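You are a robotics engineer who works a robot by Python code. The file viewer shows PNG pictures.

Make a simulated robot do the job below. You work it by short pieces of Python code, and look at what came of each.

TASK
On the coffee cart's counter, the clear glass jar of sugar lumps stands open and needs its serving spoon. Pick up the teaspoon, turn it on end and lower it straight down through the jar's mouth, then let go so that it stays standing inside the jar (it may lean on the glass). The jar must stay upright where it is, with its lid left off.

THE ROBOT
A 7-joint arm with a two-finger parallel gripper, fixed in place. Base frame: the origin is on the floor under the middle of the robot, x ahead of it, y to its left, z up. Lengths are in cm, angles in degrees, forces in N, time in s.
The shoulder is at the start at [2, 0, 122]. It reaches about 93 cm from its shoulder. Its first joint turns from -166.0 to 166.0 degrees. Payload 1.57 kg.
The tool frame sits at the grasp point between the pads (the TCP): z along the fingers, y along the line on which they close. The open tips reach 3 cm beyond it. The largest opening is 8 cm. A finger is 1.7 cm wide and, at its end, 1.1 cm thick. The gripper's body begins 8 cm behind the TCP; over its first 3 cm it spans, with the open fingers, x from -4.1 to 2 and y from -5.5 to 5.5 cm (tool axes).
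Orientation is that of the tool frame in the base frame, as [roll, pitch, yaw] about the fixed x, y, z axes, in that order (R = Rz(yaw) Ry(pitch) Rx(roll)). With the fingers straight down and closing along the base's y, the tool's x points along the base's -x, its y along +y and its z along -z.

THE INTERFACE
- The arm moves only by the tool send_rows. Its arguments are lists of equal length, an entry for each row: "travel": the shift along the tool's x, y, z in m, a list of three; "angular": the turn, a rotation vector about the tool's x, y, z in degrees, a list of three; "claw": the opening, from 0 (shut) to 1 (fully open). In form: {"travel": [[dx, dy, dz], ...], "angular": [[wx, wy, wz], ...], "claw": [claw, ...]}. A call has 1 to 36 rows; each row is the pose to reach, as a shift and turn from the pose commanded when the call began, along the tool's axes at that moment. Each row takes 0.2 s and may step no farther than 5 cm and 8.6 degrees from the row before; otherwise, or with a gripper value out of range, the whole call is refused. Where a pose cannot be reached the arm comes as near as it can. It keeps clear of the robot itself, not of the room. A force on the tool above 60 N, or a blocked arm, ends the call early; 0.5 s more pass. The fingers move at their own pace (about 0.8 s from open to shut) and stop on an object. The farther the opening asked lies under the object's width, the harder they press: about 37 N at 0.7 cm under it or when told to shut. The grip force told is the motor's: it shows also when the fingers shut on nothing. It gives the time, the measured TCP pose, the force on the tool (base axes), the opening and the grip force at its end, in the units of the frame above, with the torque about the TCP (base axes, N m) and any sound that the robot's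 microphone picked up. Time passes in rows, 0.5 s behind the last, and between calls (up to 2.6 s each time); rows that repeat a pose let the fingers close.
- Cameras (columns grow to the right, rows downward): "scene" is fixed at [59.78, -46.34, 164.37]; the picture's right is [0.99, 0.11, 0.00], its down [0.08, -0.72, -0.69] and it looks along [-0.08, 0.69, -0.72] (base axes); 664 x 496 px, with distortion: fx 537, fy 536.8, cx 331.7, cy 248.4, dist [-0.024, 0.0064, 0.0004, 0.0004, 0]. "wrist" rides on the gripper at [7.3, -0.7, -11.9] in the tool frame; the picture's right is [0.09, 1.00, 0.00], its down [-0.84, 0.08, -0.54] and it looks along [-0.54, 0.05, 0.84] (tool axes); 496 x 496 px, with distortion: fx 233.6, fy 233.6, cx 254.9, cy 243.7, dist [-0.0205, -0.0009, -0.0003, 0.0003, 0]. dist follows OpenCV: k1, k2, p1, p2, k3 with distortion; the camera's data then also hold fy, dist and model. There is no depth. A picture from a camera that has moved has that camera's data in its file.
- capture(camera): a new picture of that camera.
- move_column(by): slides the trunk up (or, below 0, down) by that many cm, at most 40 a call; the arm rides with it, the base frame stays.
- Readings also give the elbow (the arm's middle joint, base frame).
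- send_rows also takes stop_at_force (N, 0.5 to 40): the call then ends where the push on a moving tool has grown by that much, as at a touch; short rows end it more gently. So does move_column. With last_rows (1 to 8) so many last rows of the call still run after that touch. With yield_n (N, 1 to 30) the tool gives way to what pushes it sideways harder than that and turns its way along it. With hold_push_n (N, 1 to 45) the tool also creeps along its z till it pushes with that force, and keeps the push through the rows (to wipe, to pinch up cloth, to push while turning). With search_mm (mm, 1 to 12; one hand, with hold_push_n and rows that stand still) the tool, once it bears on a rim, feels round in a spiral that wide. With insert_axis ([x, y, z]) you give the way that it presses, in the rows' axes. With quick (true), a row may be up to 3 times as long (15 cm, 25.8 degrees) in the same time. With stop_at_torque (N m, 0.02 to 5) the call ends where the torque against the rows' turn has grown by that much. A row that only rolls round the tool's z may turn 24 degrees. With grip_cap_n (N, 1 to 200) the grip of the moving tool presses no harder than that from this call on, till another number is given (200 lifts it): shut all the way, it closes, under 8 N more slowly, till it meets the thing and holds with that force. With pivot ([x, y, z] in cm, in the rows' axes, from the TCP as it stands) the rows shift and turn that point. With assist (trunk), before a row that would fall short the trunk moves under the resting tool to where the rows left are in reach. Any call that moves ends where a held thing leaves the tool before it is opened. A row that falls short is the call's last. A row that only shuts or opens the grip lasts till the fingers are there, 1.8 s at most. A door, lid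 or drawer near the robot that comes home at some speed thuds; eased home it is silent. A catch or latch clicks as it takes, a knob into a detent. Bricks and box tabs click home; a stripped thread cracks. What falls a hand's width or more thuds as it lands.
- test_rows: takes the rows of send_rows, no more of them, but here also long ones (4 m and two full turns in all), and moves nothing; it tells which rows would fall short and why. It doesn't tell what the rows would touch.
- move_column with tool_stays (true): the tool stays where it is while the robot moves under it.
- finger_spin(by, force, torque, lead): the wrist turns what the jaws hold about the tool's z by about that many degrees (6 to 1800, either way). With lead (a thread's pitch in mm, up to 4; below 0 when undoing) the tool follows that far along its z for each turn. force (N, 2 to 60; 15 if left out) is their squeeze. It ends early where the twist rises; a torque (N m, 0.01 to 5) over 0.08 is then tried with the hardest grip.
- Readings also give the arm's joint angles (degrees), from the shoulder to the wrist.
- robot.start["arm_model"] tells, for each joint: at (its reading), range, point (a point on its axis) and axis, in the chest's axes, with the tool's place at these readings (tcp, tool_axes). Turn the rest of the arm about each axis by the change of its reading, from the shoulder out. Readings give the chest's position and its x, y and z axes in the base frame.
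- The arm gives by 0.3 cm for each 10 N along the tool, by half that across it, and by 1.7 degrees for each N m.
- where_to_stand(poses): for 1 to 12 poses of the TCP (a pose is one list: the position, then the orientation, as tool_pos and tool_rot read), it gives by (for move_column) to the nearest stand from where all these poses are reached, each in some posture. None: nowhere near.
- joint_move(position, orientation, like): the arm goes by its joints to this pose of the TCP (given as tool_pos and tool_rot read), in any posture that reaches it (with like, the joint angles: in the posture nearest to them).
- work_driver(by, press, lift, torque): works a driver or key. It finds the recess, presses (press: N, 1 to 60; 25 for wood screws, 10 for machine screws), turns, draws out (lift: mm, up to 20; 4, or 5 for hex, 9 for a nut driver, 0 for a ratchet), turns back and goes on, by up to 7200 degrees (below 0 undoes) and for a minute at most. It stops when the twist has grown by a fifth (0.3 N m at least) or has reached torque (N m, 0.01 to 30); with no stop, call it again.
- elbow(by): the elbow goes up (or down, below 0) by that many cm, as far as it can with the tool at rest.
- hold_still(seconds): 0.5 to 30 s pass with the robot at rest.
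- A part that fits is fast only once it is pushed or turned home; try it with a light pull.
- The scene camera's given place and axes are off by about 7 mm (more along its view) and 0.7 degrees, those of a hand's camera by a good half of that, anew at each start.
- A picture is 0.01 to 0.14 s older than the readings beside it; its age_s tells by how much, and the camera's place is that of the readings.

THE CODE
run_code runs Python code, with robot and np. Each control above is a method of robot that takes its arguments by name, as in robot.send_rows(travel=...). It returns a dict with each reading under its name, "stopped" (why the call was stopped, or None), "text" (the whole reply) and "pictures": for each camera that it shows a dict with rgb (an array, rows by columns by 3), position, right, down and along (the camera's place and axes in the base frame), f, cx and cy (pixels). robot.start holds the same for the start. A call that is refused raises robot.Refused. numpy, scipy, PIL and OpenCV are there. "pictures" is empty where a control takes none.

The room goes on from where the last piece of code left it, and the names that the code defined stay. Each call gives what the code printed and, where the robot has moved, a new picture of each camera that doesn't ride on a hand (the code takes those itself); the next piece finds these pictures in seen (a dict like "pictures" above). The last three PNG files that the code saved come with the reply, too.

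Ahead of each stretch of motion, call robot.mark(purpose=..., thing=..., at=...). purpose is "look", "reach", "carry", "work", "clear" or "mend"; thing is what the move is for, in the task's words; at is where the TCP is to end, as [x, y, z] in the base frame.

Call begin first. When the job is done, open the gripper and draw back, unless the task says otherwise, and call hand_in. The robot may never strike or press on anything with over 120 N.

Request:
begin()

```text
The code runs in /workdir/runs/start0.
t: 0.0
tool_pos: [24.12, 43.17, 116.85]
tool_rot: [180.0, 0.0, 179.9]
ft_force: [-0.8, 0.2, -0.5]
torque: [0.0, -0.01, 0.02]
gripper_width: 8.0
gripper_force: 0.0
joint angles: [-57.9, 23.5, 6.5, 97.1, -3.0, 59.5, 65.3]
elbow: [11.32, 14.93, 153.7]
trunk travel left (down, up): [-40.0, 8.0]
chest position: [0.09, 0.03, 121.94]
chest axes: [[1.0, -0.0002, 0.0], [0.0002, 1.0, 0.0], [0.0, 0.0, 1.0]]
at 0 s; pictures: scene
```

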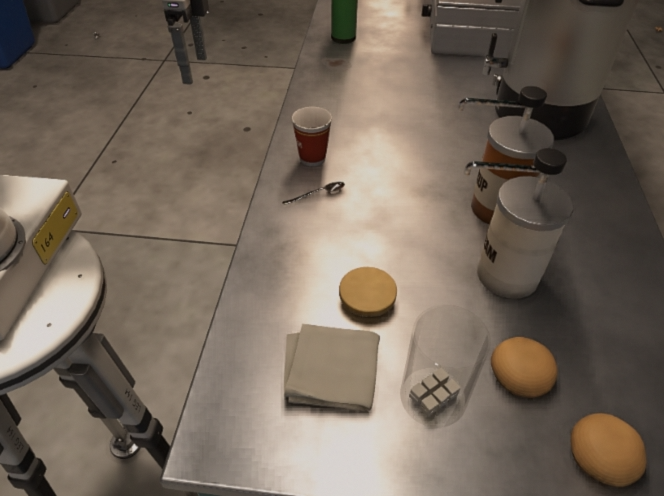

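```python
import json
from PIL import Image
s=robot.start
for k,v in s.items():
    if k!='pictures': print(k, v)
for c,p in s['pictures'].items():
    print(c,{k:v for k,v in p.items() if k!='rgb'})
r=robot.capture(camera='wrist')
print(r.keys())
W0=r['pictures']['wrist']
print({k:v for k,v in W0.items() if k!='rgb'})
S0=s['pictures']['scene']
Image.fromarray(W0['rgb']).resize((992,992),Image.LANCZOS).save('w0.png')
Image.fromarray(S0['rgb']).resize((1328,992),Image.LANCZOS).save('s0.png')
```

```text
stopped None
text t: 0.0
tool_pos: [24.12, 43.17, 116.85]
tool_rot: [180.0, 0.0, 179.9]
ft_force: [-0.8, 0.2, -0.5]
torque: [0.0, -0.01, 0.02]
gripper_width: 8.0
gripper_force: 0.0
joint angles: [-57.9, 23.5, 6.5, 97.1, -3.0, 59.5, 65.3]
elbow: [11.32, 14.93, 153.7]
trunk travel left (down, up): [-40.0, 8.0]
chest position: [0.09, 0.03, 121.94]
chest axes: [[1.0, -0.0002, 0.0], [0.0002, 1.0, 0.0], [0.0, 0.0, 1.0]]
t 0.0
tool_pos [24.12, 43.17, 116.85]
tool_rot [180.0, 0.0, 179.9]
ft_force [-0.8, 0.2, -0.5]
torque [0.0, -0.01, 0.02]
gripper_width 8.0
gripper_force 0.0
joint angles [-57.9, 23.5, 6.5, 97.1, -3.0, 59.5, 65.3]
elbow [11.32, 14.93, 153.7]
trunk travel left (down, up) [-40.0, 8.0]
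chest position [0.09, 0.03, 121.94]
chest axes [[1.0, -0.0002, 0.0], [0.0002, 1.0, 0.0], [0.0, 0.0, 1.0]]
arm_model {'at': [-57.85, 23.55, 6.48, 97.13, -3.0, 59.49, 65.33], 'range': [[-164.0, 164.0], [-84.0, 118.0], [-147.0, 147.0], [2.0, 147.0], [-164.0, 164.0], [-115.0, 115.0], [-172.0, 172.0]], 'point': [[2.0, 0.0, -14.0], [2.0, 0.0, 0.0], [4.3, 3.65, 9.9], [10.98, 15.02, 31.64], [15.78, 25.04, 29.06], [24.1, 43.14, 17.33], [24.1, 43.14, 10.33]], 'axis': [[0.0, 0.0, -1.0], [-0.8467, 0.5321, 0.0], [0.2126, 0.3383, 0.9167], [-0.8963, 0.4411, 0.0451], [0.3597, 0.7829, -0.5076], [-0.9087, 0.4175, 0.0], [0.0, 0.0, -1.0]], 'slides': [False, False, False, False, False, False, False], 'tcp': [24.1, 43.14, -5.17], 'tool_axes': [[-1.0, 0.0001, 0.0], [0.0001, 1.0, 0.0], [0.0, 0.0, -1.0]]}
scene {'position': array([ 59.78, -46.34, 164.37]), 'right': array([0.9936, 0.113 , 0.    ]), 'down': array([ 0.0817, -0.7188, -0.6904]), 'along': array([-0.078 ,  0.686 , -0.7234]), 'f': 537.0, 'cx': 331.7, 'cy': 248.4, 'fy': 536.8, 'dist': array([-0.024 ,  0.0064,  0.0004,  0.0004,  0.    ]), 'model': 'radial', 'age_s': 0.07}
wrist {'position': array([ 16.72,  42.26, 128.63]), 'right': array([-9.300e-02,  9.957e-01,  1.000e-04]), 'down': array([0.8371, 0.0781, 0.5414]), 'along': array([ 0.539 ,  0.0505, -0.8408]), 'f': 233.6, 'cx': 254.9, 'cy': 243.7, 'fy': 233.6, 'dist': array([-0.0205, -0.0009, -0.0003,  0.0003,  0.    ]), 'model': 'radial', 'age_s': 0.071}
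dict_keys(['stopped', 'text', 'taken', 'pictures'])
{'position': array([ 16.72,  42.26, 128.63]), 'right': array([-9.300e-02,  9.957e-01,  1.000e-04]), 'down': array([0.8371, 0.0781, 0.5414]), 'along': array([ 0.539 ,  0.0505, -0.8408]), 'f': 233.6, 'cx': 254.9, 'cy': 243.7, 'fy': 233.6, 'dist': array([-0.0205, -0.0009, -0.0003,  0.0003,  0.    ]), 'model': 'radial', 'age_s': 0.071}
at 0 s; pictures: w0.png, s0.png
```

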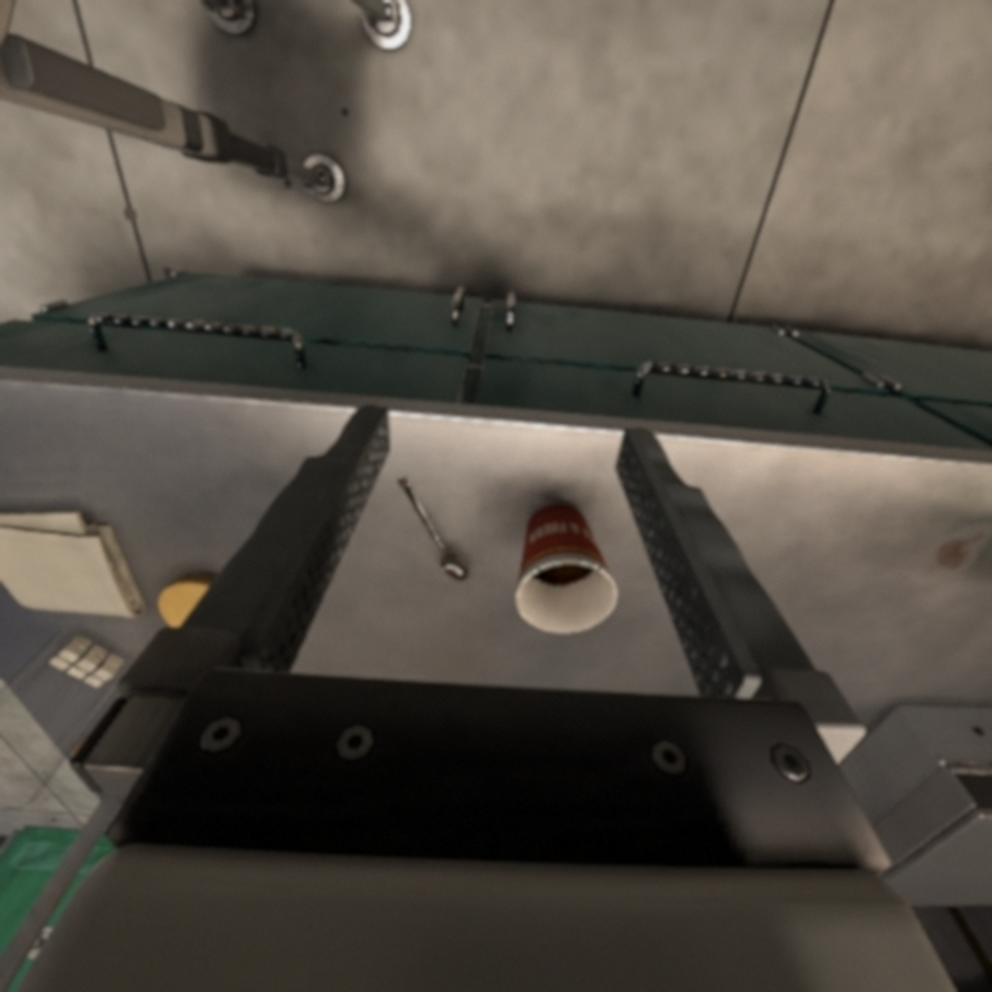

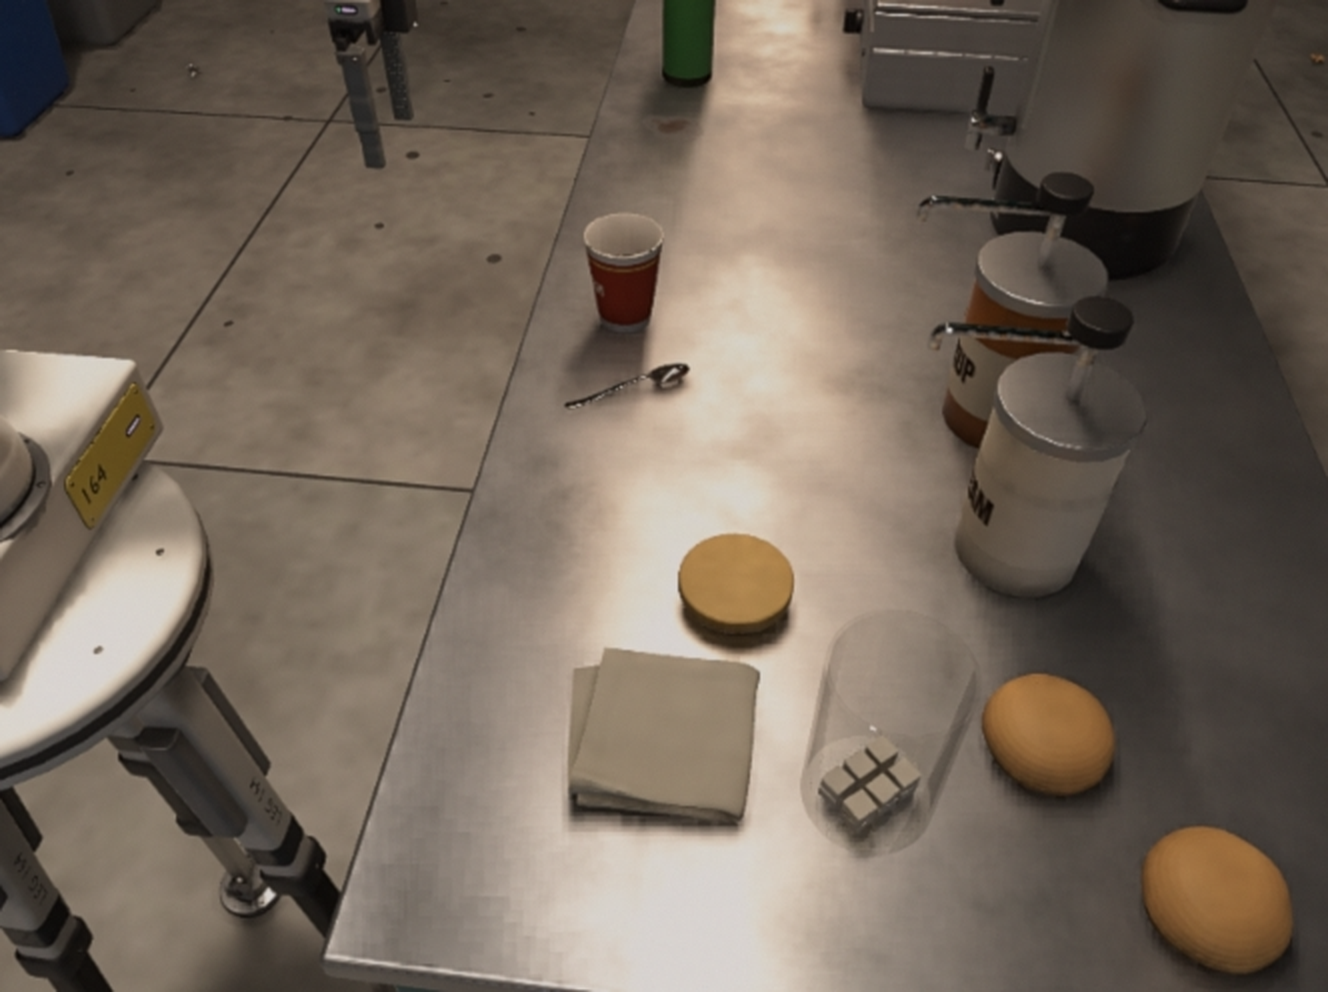

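```python
import cv2
from scipy.spatial.transform import Rotation as Rot
def K(p): return np.array([[p['f'],0,p['cx']],[0,p.get('fy',p['f']),p['cy']],[0,0,1]])
def Rc(p): return np.array([p['right'],p['down'],p['along']])
def ray(p,u,v):
    xy=cv2.undistortPoints(np.array([[[u,v]]],float),K(p),np.array(p['dist']))[0,0]
    d=Rc(p).T@np.array([xy[0],xy[1],1]); return np.array(p['position']),d/np.linalg.norm(d)
def proj(p,X):
    X=np.atleast_2d(np.array(X,float)); c=(X-p['position'])@Rc(p).T
    return cv2.projectPoints(c,np.zeros(3),np.zeros(3),K(p),np.array(p['dist']))[0][:,0]
def onz(p,u,v,z):
    o,d=ray(p,u,v); return o+d*(z-o[2])/d[2]
def tri(*obs):
    A=np.zeros((3,3));b=np.zeros(3);R=[]
    for p,u,v in obs:
        o,d=ray(p,u,v);M=np.eye(3)-np.outer(d,d);A+=M;b+=M@o;R.append((o,M))
    X=np.linalg.solve(A,b);return X,[round(float(np.linalg.norm(M@(X-o))),2) for o,M in R]
from PIL import ImageDraw
def crop(p,x0,y0,x1,y1,k,name,marks=(),gain=1.0,grid=10):
    im=p['rgb'] if isinstance(p,dict) else p
    a=np.clip(im[y0:y1,x0:x1].astype(float)*gain,0,255).astype(np.uint8)
    I=Image.fromarray(a).resize(((x1-x0)*k,(y1-y0)*k),Image.BICUBIC);d=ImageDraw.Draw(I)
    for x in range((x0//grid+1)*grid,x1,grid):
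        X=(x-x0+.5)*k;d.line([X,0,X,8],fill='yellow');d.text((X+2,8),str(x),fill='yellow')
    for y in range((y0//grid+1)*grid,y1,grid):
        Y=(y-y0+.5)*k;d.line([0,Y,8,Y],fill='yellow');d.text((10,Y-4),str(y),fill='yellow')
    for u,v in marks:
        X=(u-x0+.5)*k;Y=(v-y0+.5)*k;d.ellipse([X-1.5,Y-1.5,X+1.5,Y+1.5],fill='cyan')
    I.save(name)
def avg(cam,n=6):
    ps=[robot.capture(camera=cam)['pictures'][cam] for _ in range(n)]
    p=dict(ps[-1]);p['rgb']=np.mean([q['rgb'] for q in ps],0).round().astype(np.uint8);return p
S0=avg('scene');W0=avg('wrist')
crop(S0,270,160,360,220,12,'a.png')
crop(S0,390,290,510,440,7,'b.png',gain=1.5)
crop(W0,185,225,265,305,12,'c.png',gain=1.3)
```

```text
at 0 s; pictures: a.png, b.png, c.png
```

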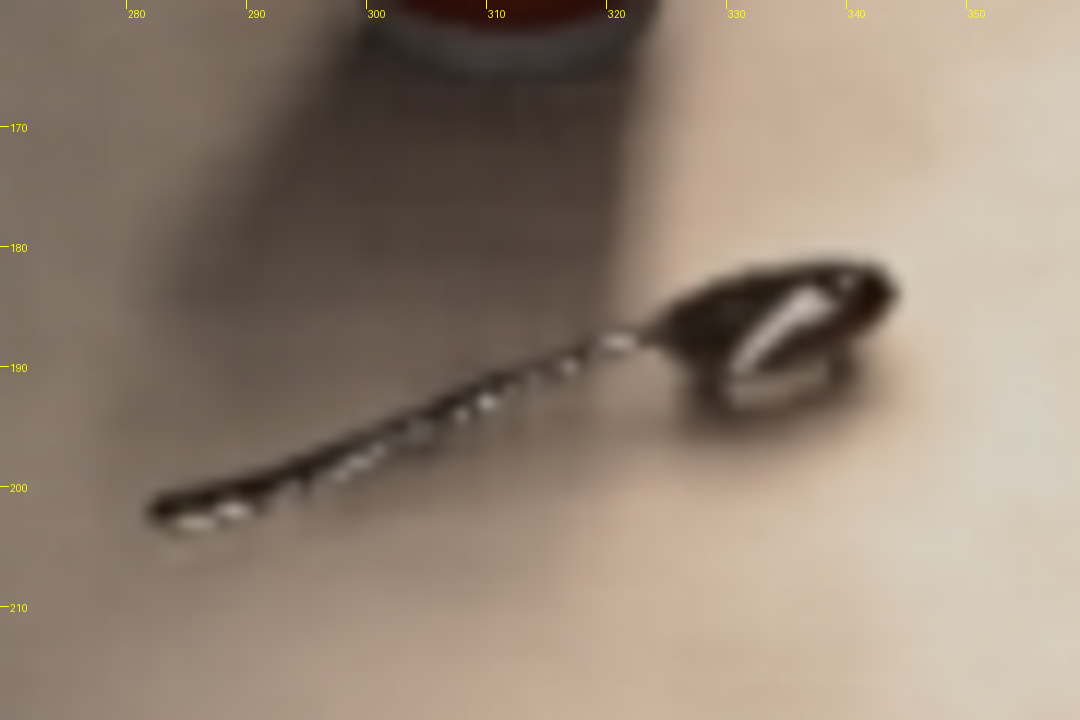

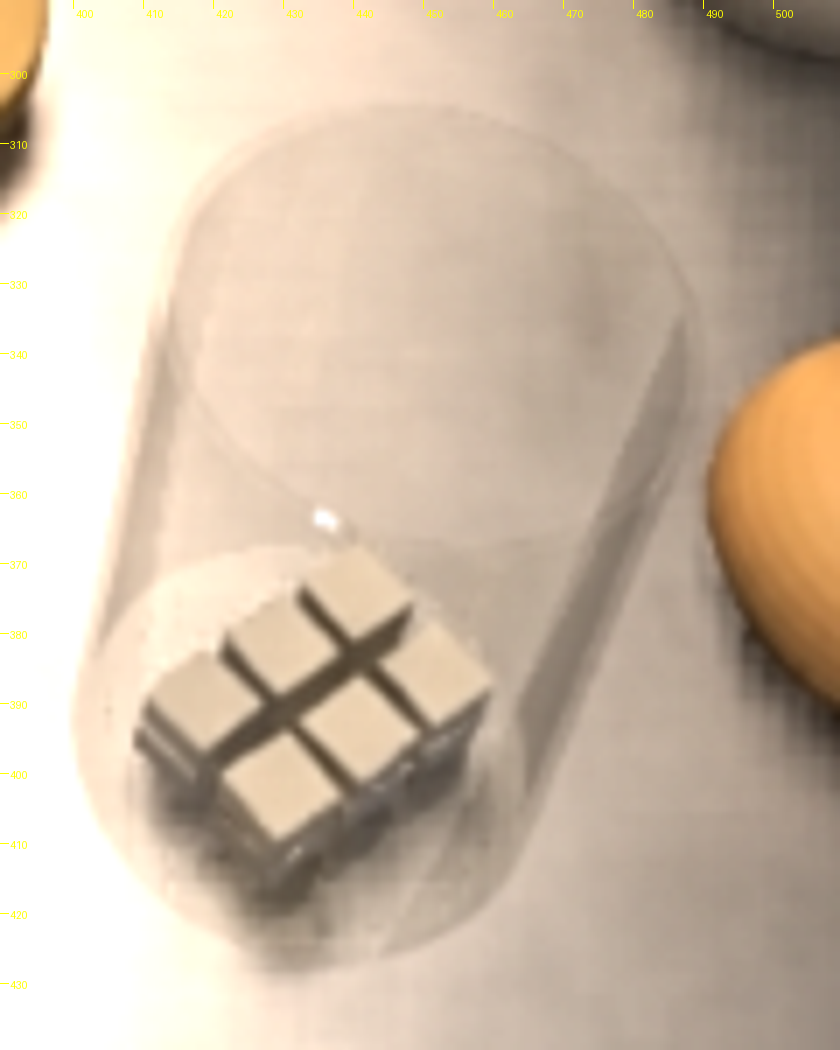

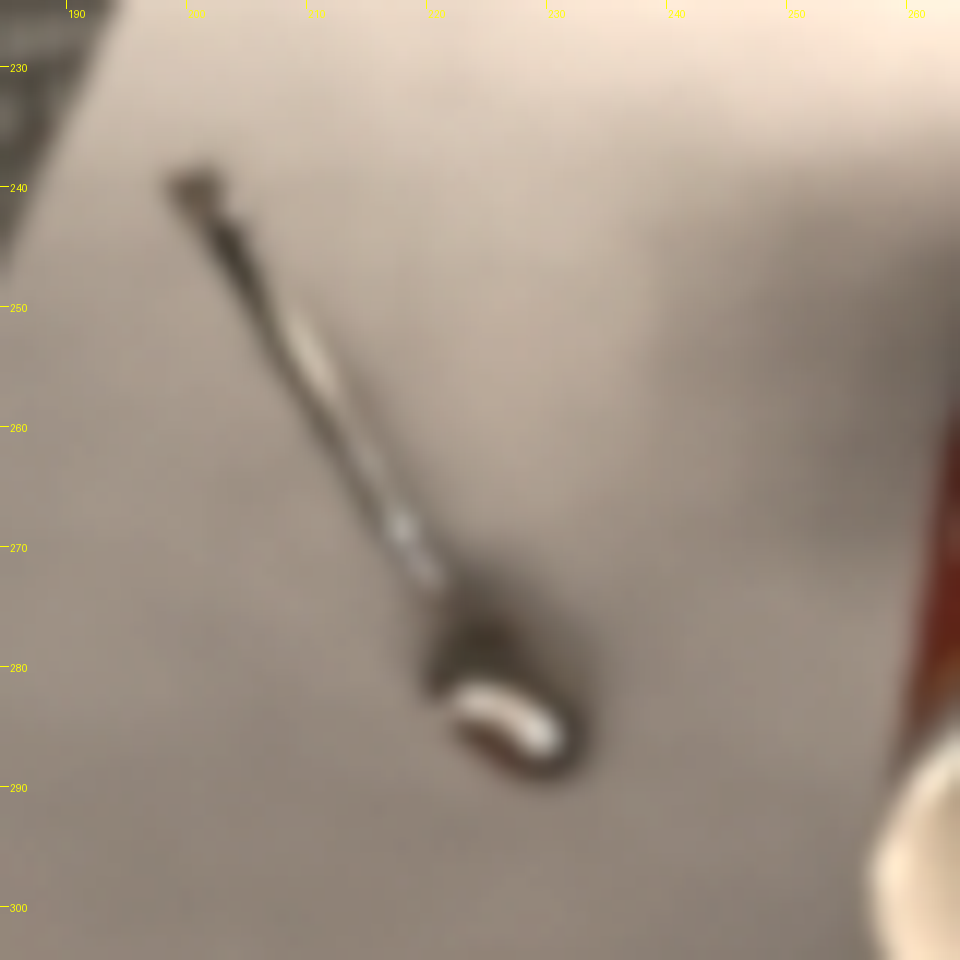

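```python
print('handle end',tri((S0,282,202.3),(W0,200.3,238.8)))
print('bowl tip',tri((S0,344.3,183),(W0,231.5,289.3)))
print('neck',tri((S0,323.5,187.8),(W0,221.3,274.5)))
crop(W0,0,240,120,360,8,'a.png',gain=1.4)
crop(S0,275,255,405,420,6,'b.png')
crop(W0,240,235,330,325,10,'c.png')
print('cup rim',tri((S0,311.8,118),(W0,283,298)))
```

```text
handle end (array([40.35096143, 34.30497235, 91.67271567]), [0.07, 0.07])
bowl tip (array([52.30146827, 40.74529634, 92.31181629]), [0.34, 0.34])
neck (array([48.19371125, 38.53126704, 92.5058463 ]), [0.31, 0.31])
cup rim (array([ 44.42504335,  49.64854218, 101.7249331 ]), [0.41, 0.41])
at 0 s; pictures: a.png, b.png, c.png
```

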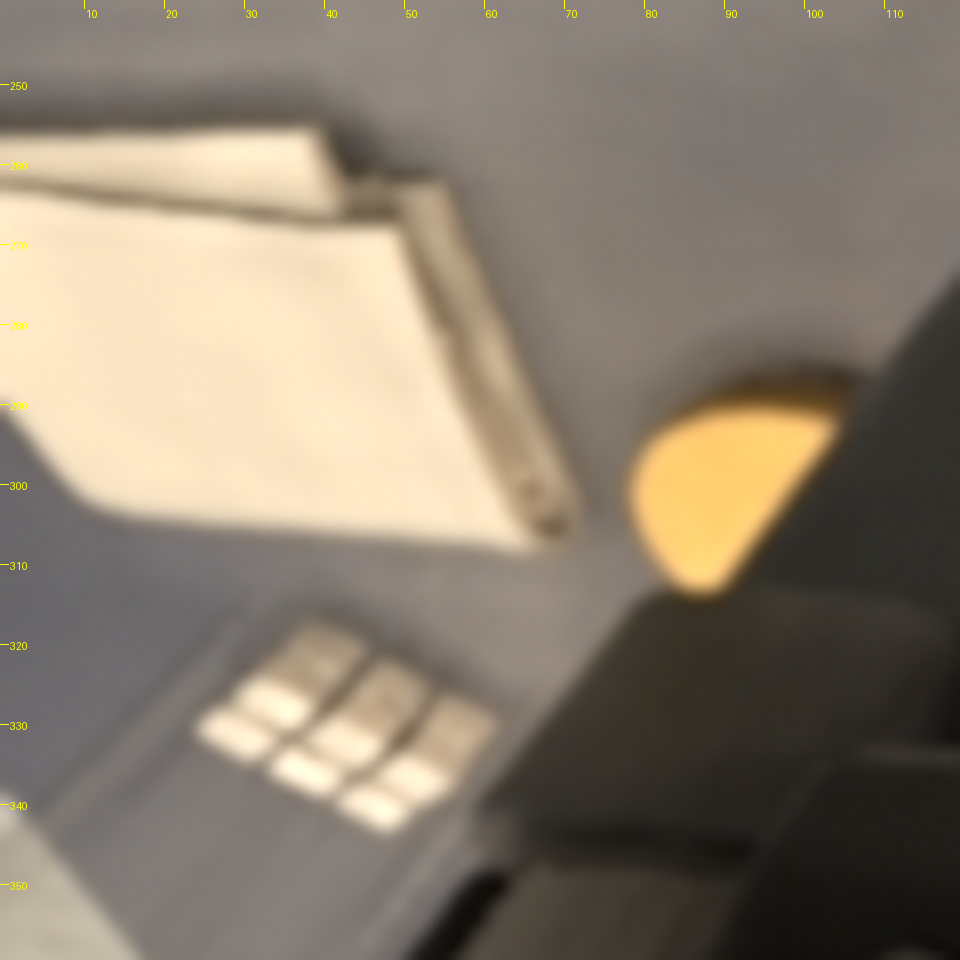

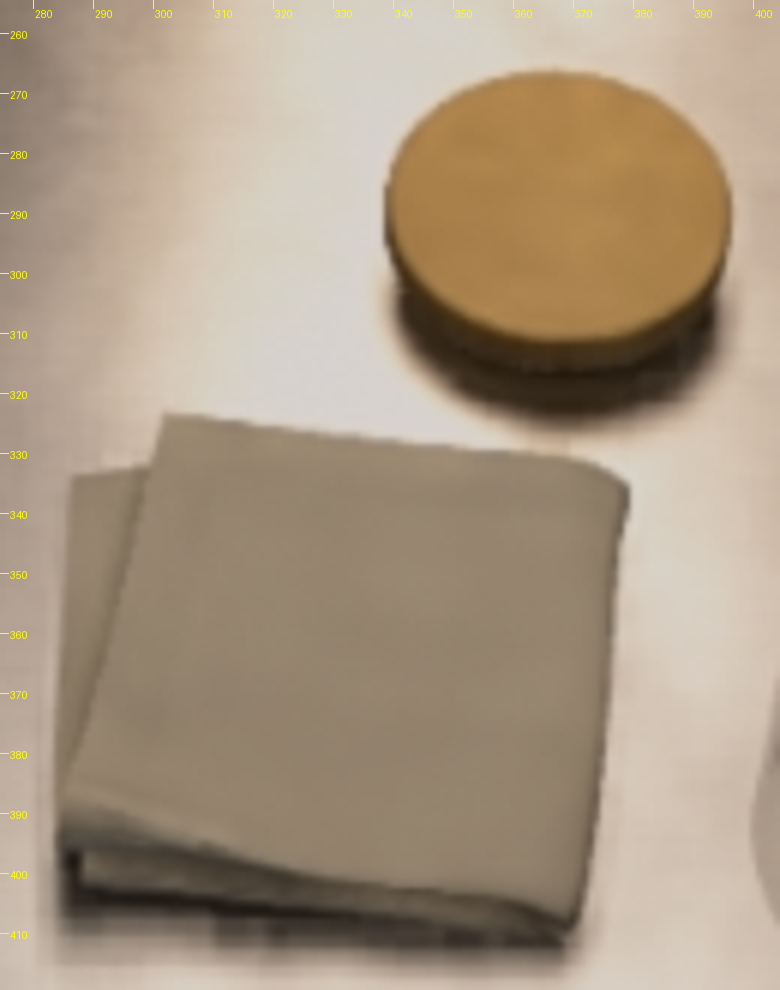

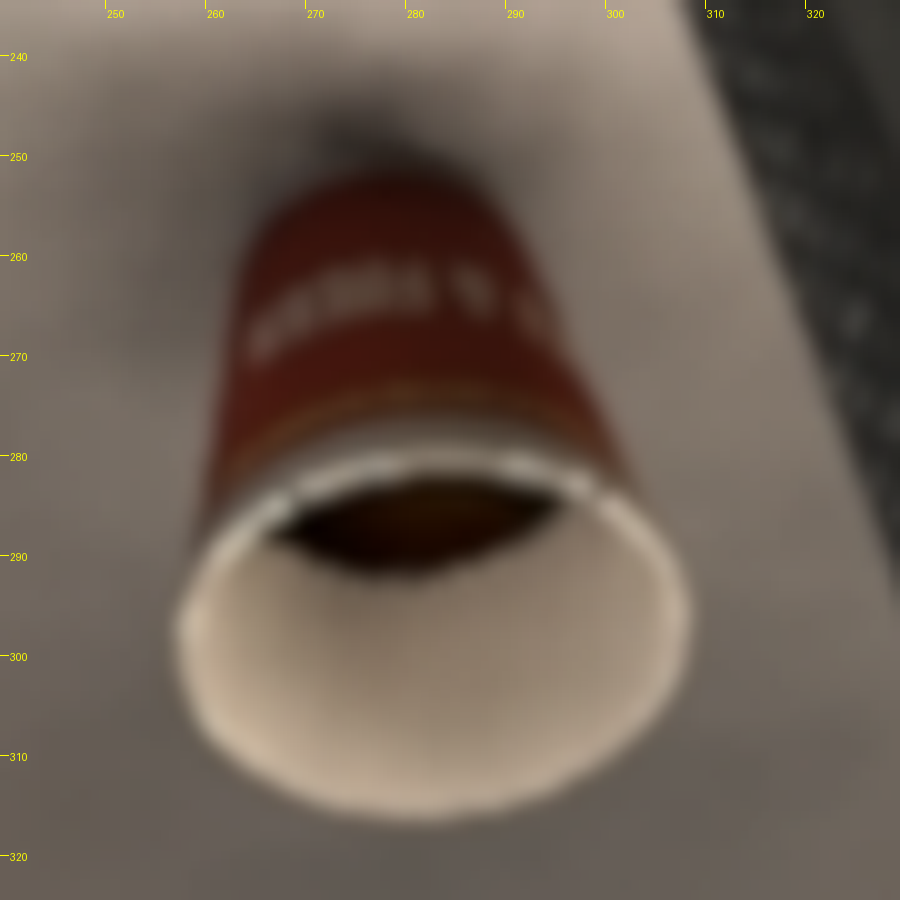

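```python
print('cloth c1',tri((S0,301.7,323.2),(W0,49,267.8)))
print('cloth c2',tri((S0,286.3,333.8),(W0,39,255.5)))
for nm,a,b in [('l1',(418,389.5),(34,327.5)),('l2',(429.5,381),(43,332)),('l3',(440.5,375),(51.5,336.5)),('l4',(429.5,401.5),(29,331.3)),('l5',(440.5,393.5),(38,336)),('l6',(451.5,386),(46.5,340.3))]:
    print(nm,tri((S0,*a),(W0,*b)))
from scipy.optimize import least_squares
rim=[(447,304.3),(430,307.5),(418,318),(413,335),(417,348),(428,359),(441,365),(457,367.3),(472,365.3),(483,358),(490,342),(487,329),(476,315.5),(462,306.7)]
bot=[(400,392),(403,407),(412,418),(424,424.7),(440,426.8),(453,423),(462,415),(404,380),(415,371),(428,367.6)]
for z0 in (90.5,91,91.5,92):
    def res(x):
        cx,cy,R,h=x
        return [np.linalg.norm(onz(S0,u,v,z0+h)[:2]-[cx,cy])-R for u,v in rim]+[np.linalg.norm(onz(S0,u,v,z0)[:2]-[cx,cy])-R for u,v in bot]
    o=least_squares(res,[70,-5,5,12]);print(z0,o.x.round(2),np.abs(o.fun).max().round(2))
for nm,uv,z in [('edge1',(163,481),91),('edge2',(295,67),91),('cream base',(510,272),91),('syrup base',(500,205),91),('lid',(367.5,289),93),('bun',(524,367),94),('bun2',(608,448),94),('cup base',(311.5,155),91)]:
    print(nm,onz(S0,*uv,z).round(1))
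```

```text
cloth c1 (array([49.12267041,  4.18765884, 92.8955742 ]), [0.01, 0.01])
cloth c2 (array([46.8580843 ,  2.45030263, 92.04527821]), [0.02, 0.02])
l1 (array([67.86758754, -6.08365749, 93.60125584]), [0.0, 0.0])
l2 (array([69.49384976, -4.54824871, 93.59554568]), [0.07, 0.07])
l3 (array([71.19488872, -3.24512458, 93.47652322]), [0.02, 0.02])
l4 (array([69.47233057, -7.89308252, 93.68163733]), [0.04, 0.04])
l5 (array([71.10117262, -6.40942557, 93.66493995]), [0.01, 0.01])
l6 (array([72.73692938, -4.98826196, 93.61872345]), [0.02, 0.02])
90.5 [70.52 -5.2   4.92 16.24] 0.21
91 [70.44 -5.48  4.89 16.13] 0.21
91.5 [70.37 -5.76  4.86 16.02] 0.2
92 [70.3  -6.04  4.82 15.91] 0.2
edge1 [ 34.2 -22.2  91. ]
edge2 [33.7 91.9 91. ]
cream base [84.7 21.  91. ]
syrup base [84.8 39.4 91. ]
lid [59.3 12.5 93. ]
bun [83.6 -0.8 94. ]
bun2 [ 93.3 -12.3  94. ]
cup base [44.  51.8 91. ]
at 0 s; pictures: none, as the robot has not moved
```

```python
def pose(r): return np.array(r['tool_pos'],float),Rot.from_euler('xyz',r['tool_rot'],degrees=True).as_matrix()
P0,R0=pose(robot.start)
def fpts(P,R,w):
    pts=[]
    for sy in(-1,1):
        for x in(-.85,.85):
            for z in (3,0,-3,-6):
                for y in (w/2,w/2+1.1): pts.append(P+R@np.array([x,sy*y,z]))
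    return np.array(pts)
crop(S0,150,0,230,100,10,'a.png',marks=proj(S0,fpts(P0,R0,8)),gain=2)
crop(W0,30,180,230,400,5,'b.png',marks=proj(W0,fpts(P0,R0,8)),gain=2.2)
crop(W0,280,180,480,400,5,'c.png',marks=proj(W0,fpts(P0,R0,8)),gain=2.2)
```

```text
at 0 s; pictures: a.png, b.png, c.png
```

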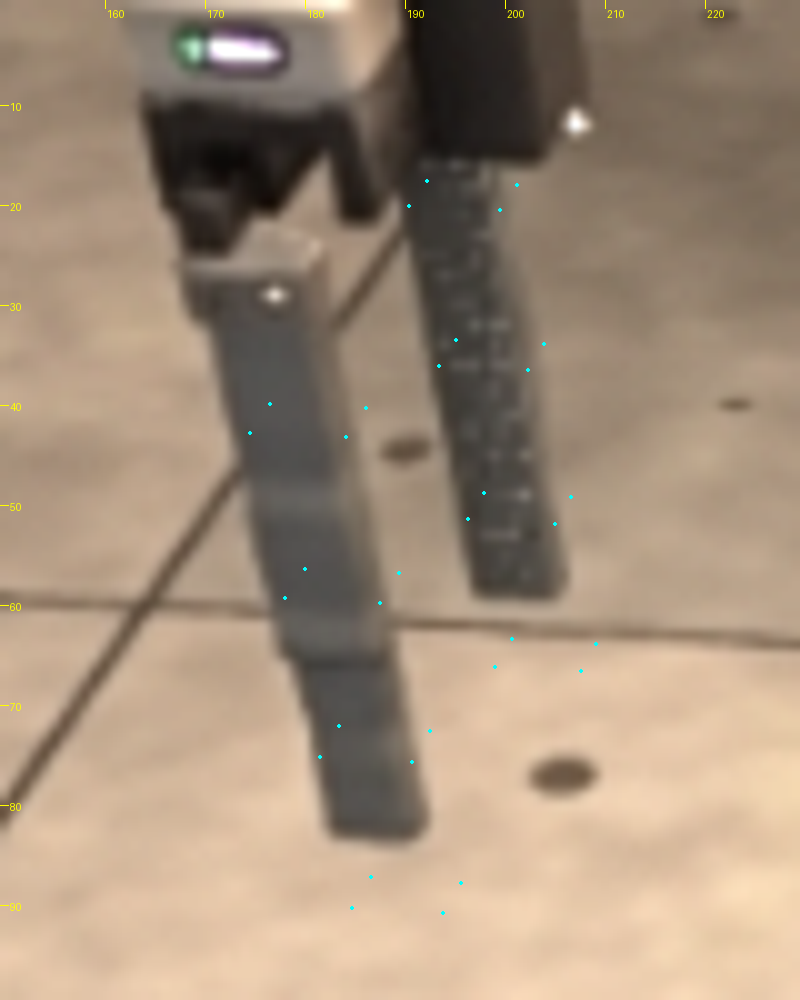

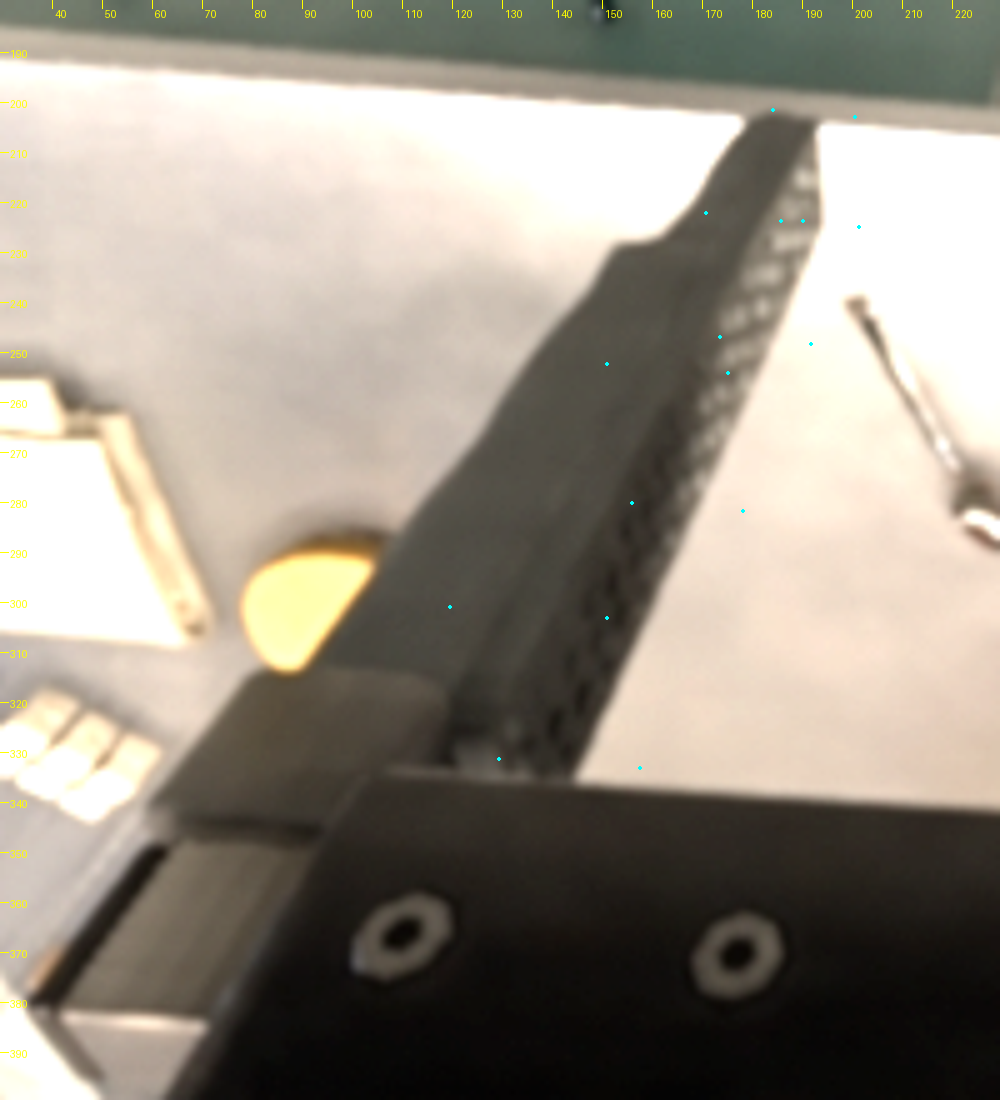

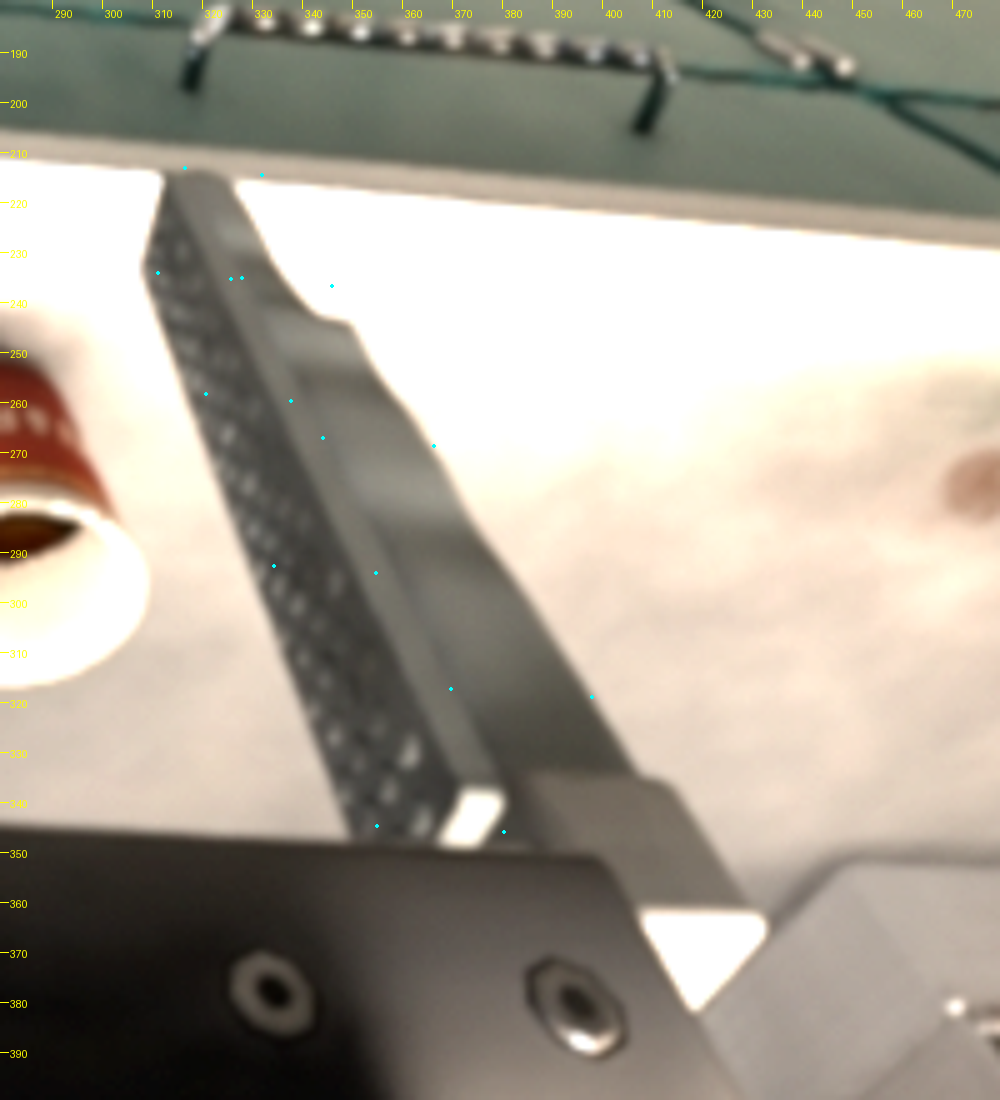

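```python
AM=robot.start['arm_model'];CH=np.array([0.09,0.03,121.94])
def fk(q,all=False):
    R=np.eye(3);t=np.zeros(3);pts=[]
    for i in range(7):
        p=np.array(AM['point'][i]);a=np.array(AM['axis'][i]);a=a/np.linalg.norm(a)
        pts.append(R@p+t+CH)
        Ri=Rot.from_rotvec(a*np.radians(q[i]-AM['at'][i])).as_matrix()
        t=t+R@(p-Ri@p);R=R@Ri
    P=R@np.array(AM['tcp'])+t+CH;RR=R@np.array(AM['tool_axes']).T
    return (P,RR,pts) if all else (P,RR)
lo,hi=np.array(AM['range']).T
def ik(P,R,q0):
    q=np.array(q0,float)
    for it in range(60):
        p,r=fk(q);e=np.r_[P-p,Rot.from_matrix(R@r.T).as_rotvec()*30]
        if np.linalg.norm(e)<.01:break
        J=np.zeros((6,7))
        for i in range(7):
            d=q.copy();d[i]+=.01;p2,r2=fk(d);J[:,i]=np.r_[p2-p,Rot.from_matrix(r2@r.T).as_rotvec()*30]/.01
        dq=J.T@np.linalg.solve(J@J.T+1e-3*np.eye(6),e);q=np.clip(q+dq*min(1,10/np.abs(dq).max()),lo,hi)
    return q,np.linalg.norm(e)
def Rg(az,e):
    a,e=np.radians([az,e]);u=np.array([np.cos(a),np.sin(a),0]);up=np.array([0,0,1.])
    z=np.cos(e)*u-np.sin(e)*up;x=-np.sin(e)*u-np.cos(e)*up
    return np.array([x,np.cross(z,x),z]).T
def rows(P,R,path,claws):
    return dict(travel=[(R.T@(p-P)/100).tolist() for p,r in path],angular=[Rot.from_matrix(R.T@r).as_rotvec(degrees=True).tolist() for p,r in path],claw=[float(c) for c in claws])
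def steps(P,R,path):
    a=[(P,R)]+list(path)
    return round(max(np.linalg.norm(a[i+1][0]-a[i][0]) for i in range(len(path))),2),round(max(np.degrees(Rot.from_matrix(a[i][1].T@a[i+1][1]).magnitude()) for i in range(len(path))),2)
def slerp(Ra,Rb,s): return Ra@Rot.from_rotvec(Rot.from_matrix(Ra.T@Rb).as_rotvec()*s).as_matrix()
def ease(s,k=.6): return (1-k)*s+k*s*s*(3-2*s)
E=40;AZ=28.3
u=np.array([np.cos(np.radians(AZ)),np.sin(np.radians(AZ)),0])
RG=Rg(AZ,E);corner=np.array([.85,0,3])
G=np.array([40.35,34.3,91.1])+2.5*u-RG@corner
print('grasp TCP',G)
PRE=G+[0,0,6.5]-1.0*u
N=12
path1=[(P0+(PRE-P0)*ease(i/N)+np.array([0,0,2.0])*np.sin(np.pi*ease(i/N)),slerp(R0,RG,ease(i/N))) for i in range(1,N+1)]
print(steps(P0,R0,path1))
q=np.array(AM['at'])
for p,r in path1+[(G,RG)]:
    q,e=ik(p,r,q);print(p.round(1),q.round(0),round(e,2),'wrist',fk(q,True)[2][5].round(0),'cam',(p+r@[7.3,-.7,-11.9]).round(0))
qG=q
print(robot.test_rows(**rows(P0,R0,path1+[(G,RG)],[.4]*(N+1)))['text'])
for yaw in (60,102,140,-140,-110):
    q=qG.copy();J=np.array([70.4,-5.5,123]);worst=0
    for i in range(1,25):
        s=i/24;p=G+(J-G)*s;p[2]=G[2]+(123-G[2])*min(1,1.6*s)
        q,e=ik(p,Rg(AZ+yaw*s,E+90*s),q);worst=max(worst,e)
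    q2,e2=ik(J-[0,0,14],Rg(AZ+yaw,E+90),q)
    print(yaw,q.round(0),round(worst,2),q2.round(0),round(e2,2))
```

```text
grasp TCP [41.00880498 34.65472993 93.67950061]
(np.float64(2.78), np.float64(6.14))
[ 24.8  42.8 116.4] [-58.  23.   6.  99.  -5.  57.  65.] 0.0 wrist [ 24.  43. 139.] cam [ 17.  42. 128.]
[ 25.9  42.2 115.7] [-58.  22.   5. 102.  -8.  53.  65.] 0.0 wrist [ 24.  42. 138.] cam [ 18.  41. 127.]
[ 27.2  41.4 114.8] [-59.  21.   4. 105. -11.  47.  65.] 0.0 wrist [ 24.  40. 137.] cam [ 18.  40. 125.]
[ 28.7  40.6 113.6] [-60.  21.   2. 109. -16.  41.  65.] 0.0 wrist [ 23.  39. 135.] cam [ 19.  38. 123.]
[ 30.4  39.6 112.2] [-61.  20.  -1. 113. -23.  33.  68.] 0.0 wrist [ 23.  37. 133.] cam [ 20.  36. 121.]
[ 32.1  38.7 110.5] [-65.  21.  -6. 118. -33.  24.  74.] 0.0 wrist [ 23.  35. 131.] cam [ 21.  35. 118.]
[ 33.8  37.7 108.6] [-73.  24. -18. 122. -46.  14.  85.] 0.0 wrist [ 23.  33. 128.] cam [ 22.  33. 115.]
[ 35.5  36.8 106.6] [-92.  33. -43. 126. -58.  -2.  99.] 0.0 wrist [ 23.  31. 125.] cam [ 24.  31. 112.]
[ 37.   35.9 104.6] [-103.   48.  -60.  128.  -49.  -20.   97.] 0.0 wrist [ 24.  30. 122.] cam [ 25.  30. 109.]
[ 38.3  35.2 102.7] [-105.   59.  -65.  130.  -39.  -31.   92.] 0.0 wrist [ 24.  28. 119.] cam [ 26.  29. 106.]
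[ 39.4  34.6 101.2] [-105.   67.  -65.  131.  -31.  -38.   89.] 0.0 wrist [ 25.  27. 116.] cam [ 28.  28. 104.]
[ 40.1  34.2 100.2] [-104.   72.  -65.  131.  -26.  -43.   87.] 0.0 wrist [ 25.  26. 115.] cam [ 28.  27. 102.]
[41.  34.7 93.7] [-102.   82.  -60.  126.  -17.  -44.   87.] 0.0 wrist [ 26.  26. 108.] cam [29. 27. 96.]
every row is in reach
60 [ -15.   75.  -87.   15. -138. -100.   82.] 1.2 [ -22.   85.  -86.   29. -136.  -88.   84.] 0.01
102 [ -40.   69.  -89.   68. -125.  -60.   24.] 0.01 [ -42.   78.  -81.   76. -118.  -47.   23.] 0.0
140 [-39.  59. -82.  82. -99. -53. -36.] 0.01 [-38.  66. -70.  90. -84. -41. -51.] 0.0
-140 [21. 56. 13. 39. 29. 81. 94.] 0.01 [23. 62. 14. 52. 31. 66. 83.] 0.0
-110 [ 20.  69.  27.  16.  14. 105.  79.] 4.32 [20. 79. 26. 18. 12. 97. 71.] 2.46
at 0 s; pictures: scene
```

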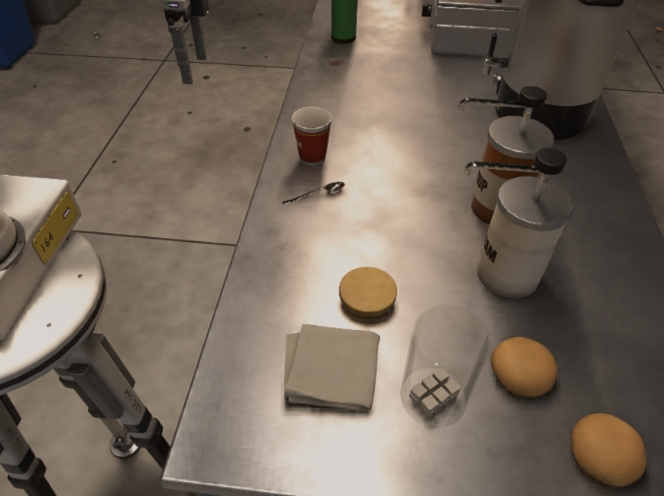

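```python
robot.mark(purpose='reach',thing='teaspoon',at=G.round(1).tolist())
r=robot.send_rows(**rows(P0,R0,path1,np.linspace(1,.35,N+1)[1:]))
print(r['text'])
P1,R1=pose(r);Pc,Rcmd=path1[-1]
W1=avg('wrist');S1=avg('scene')
Image.fromarray(W1['rgb']).resize((992,992),Image.LANCZOS).save('w.png')
crop(S1,200,90,380,230,6,'a.png',marks=proj(S1,fpts(P1,R1,r['gripper_width'])),gain=1.3)
```

```text
t: 3.1
tool_pos: [40.34, 34.12, 100.07]
tool_rot: [-180.0, 50.2, -151.5]
ft_force: [-0.4, -1.0, 0.9]
torque: [0.0, -0.03, 0.01]
gripper_width: 2.82
gripper_force: 0.1
joint angles: [-101.6, 68.2, -62.4, 130.5, -23.3, -41.1, 80.1]
elbow: [-1.86, 33.87, 133.94]
joints allow a turn about the tool's z of: [280.0, 0.0]
trunk travel left (down, up): [-40.0, 8.0]
chest position: [0.04, 0.04, 121.93]
chest axes: [[1.0, 0.0, 0.0001], [0.0, 1.0, 0.0], [-0.0001, 0.0, 1.0]]
at 3 s; pictures: scene, w.png, a.png
```

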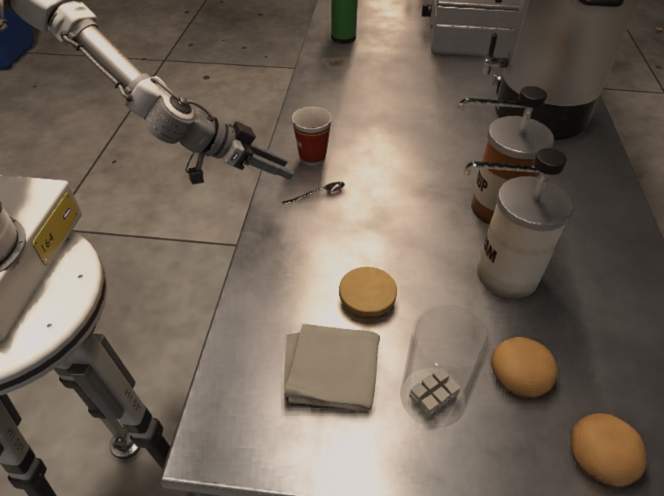

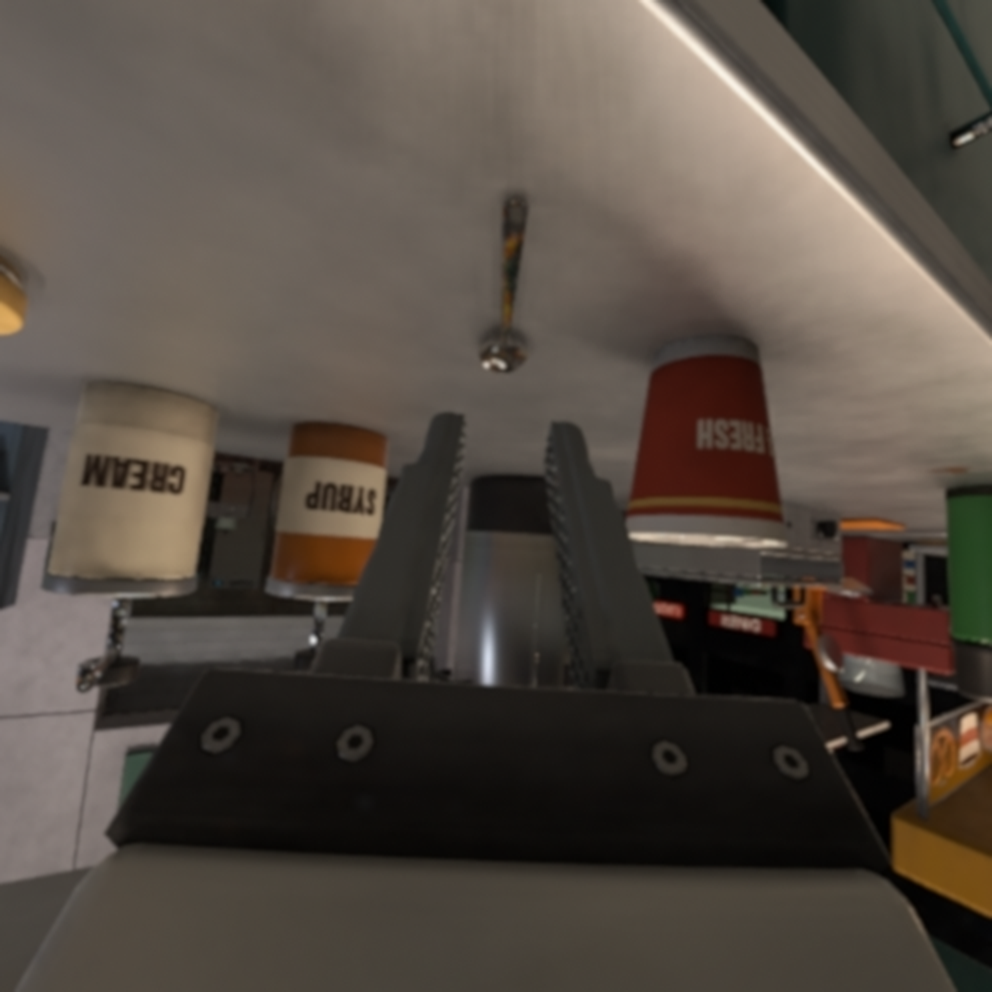

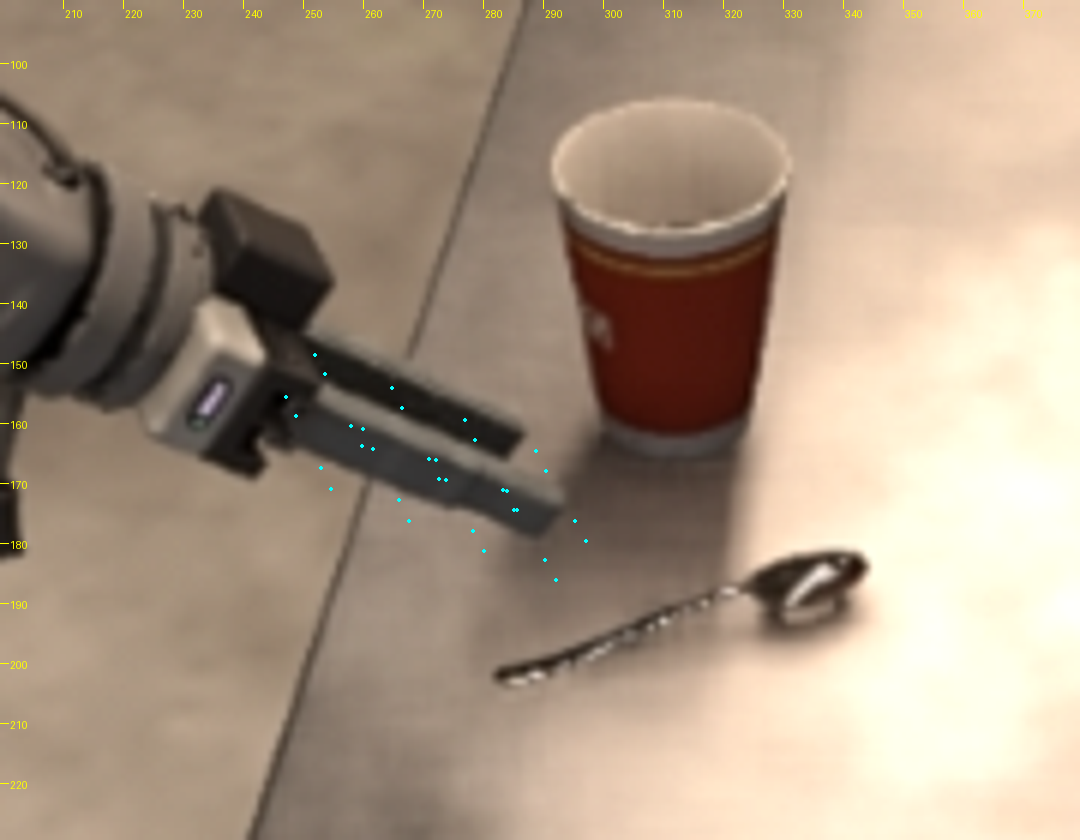

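```python
crop(W1,215,85,295,195,9,'a.png',gain=1.6)
crop(W1,195,190,315,290,8,'b.png',marks=proj(W1,fpts(P1,R1,2.82)),gain=1.8)
crop(S1,260,145,310,190,18,'c.png',gain=1.5,grid=5)
```

```text
at 3 s; pictures: a.png, b.png, c.png
```

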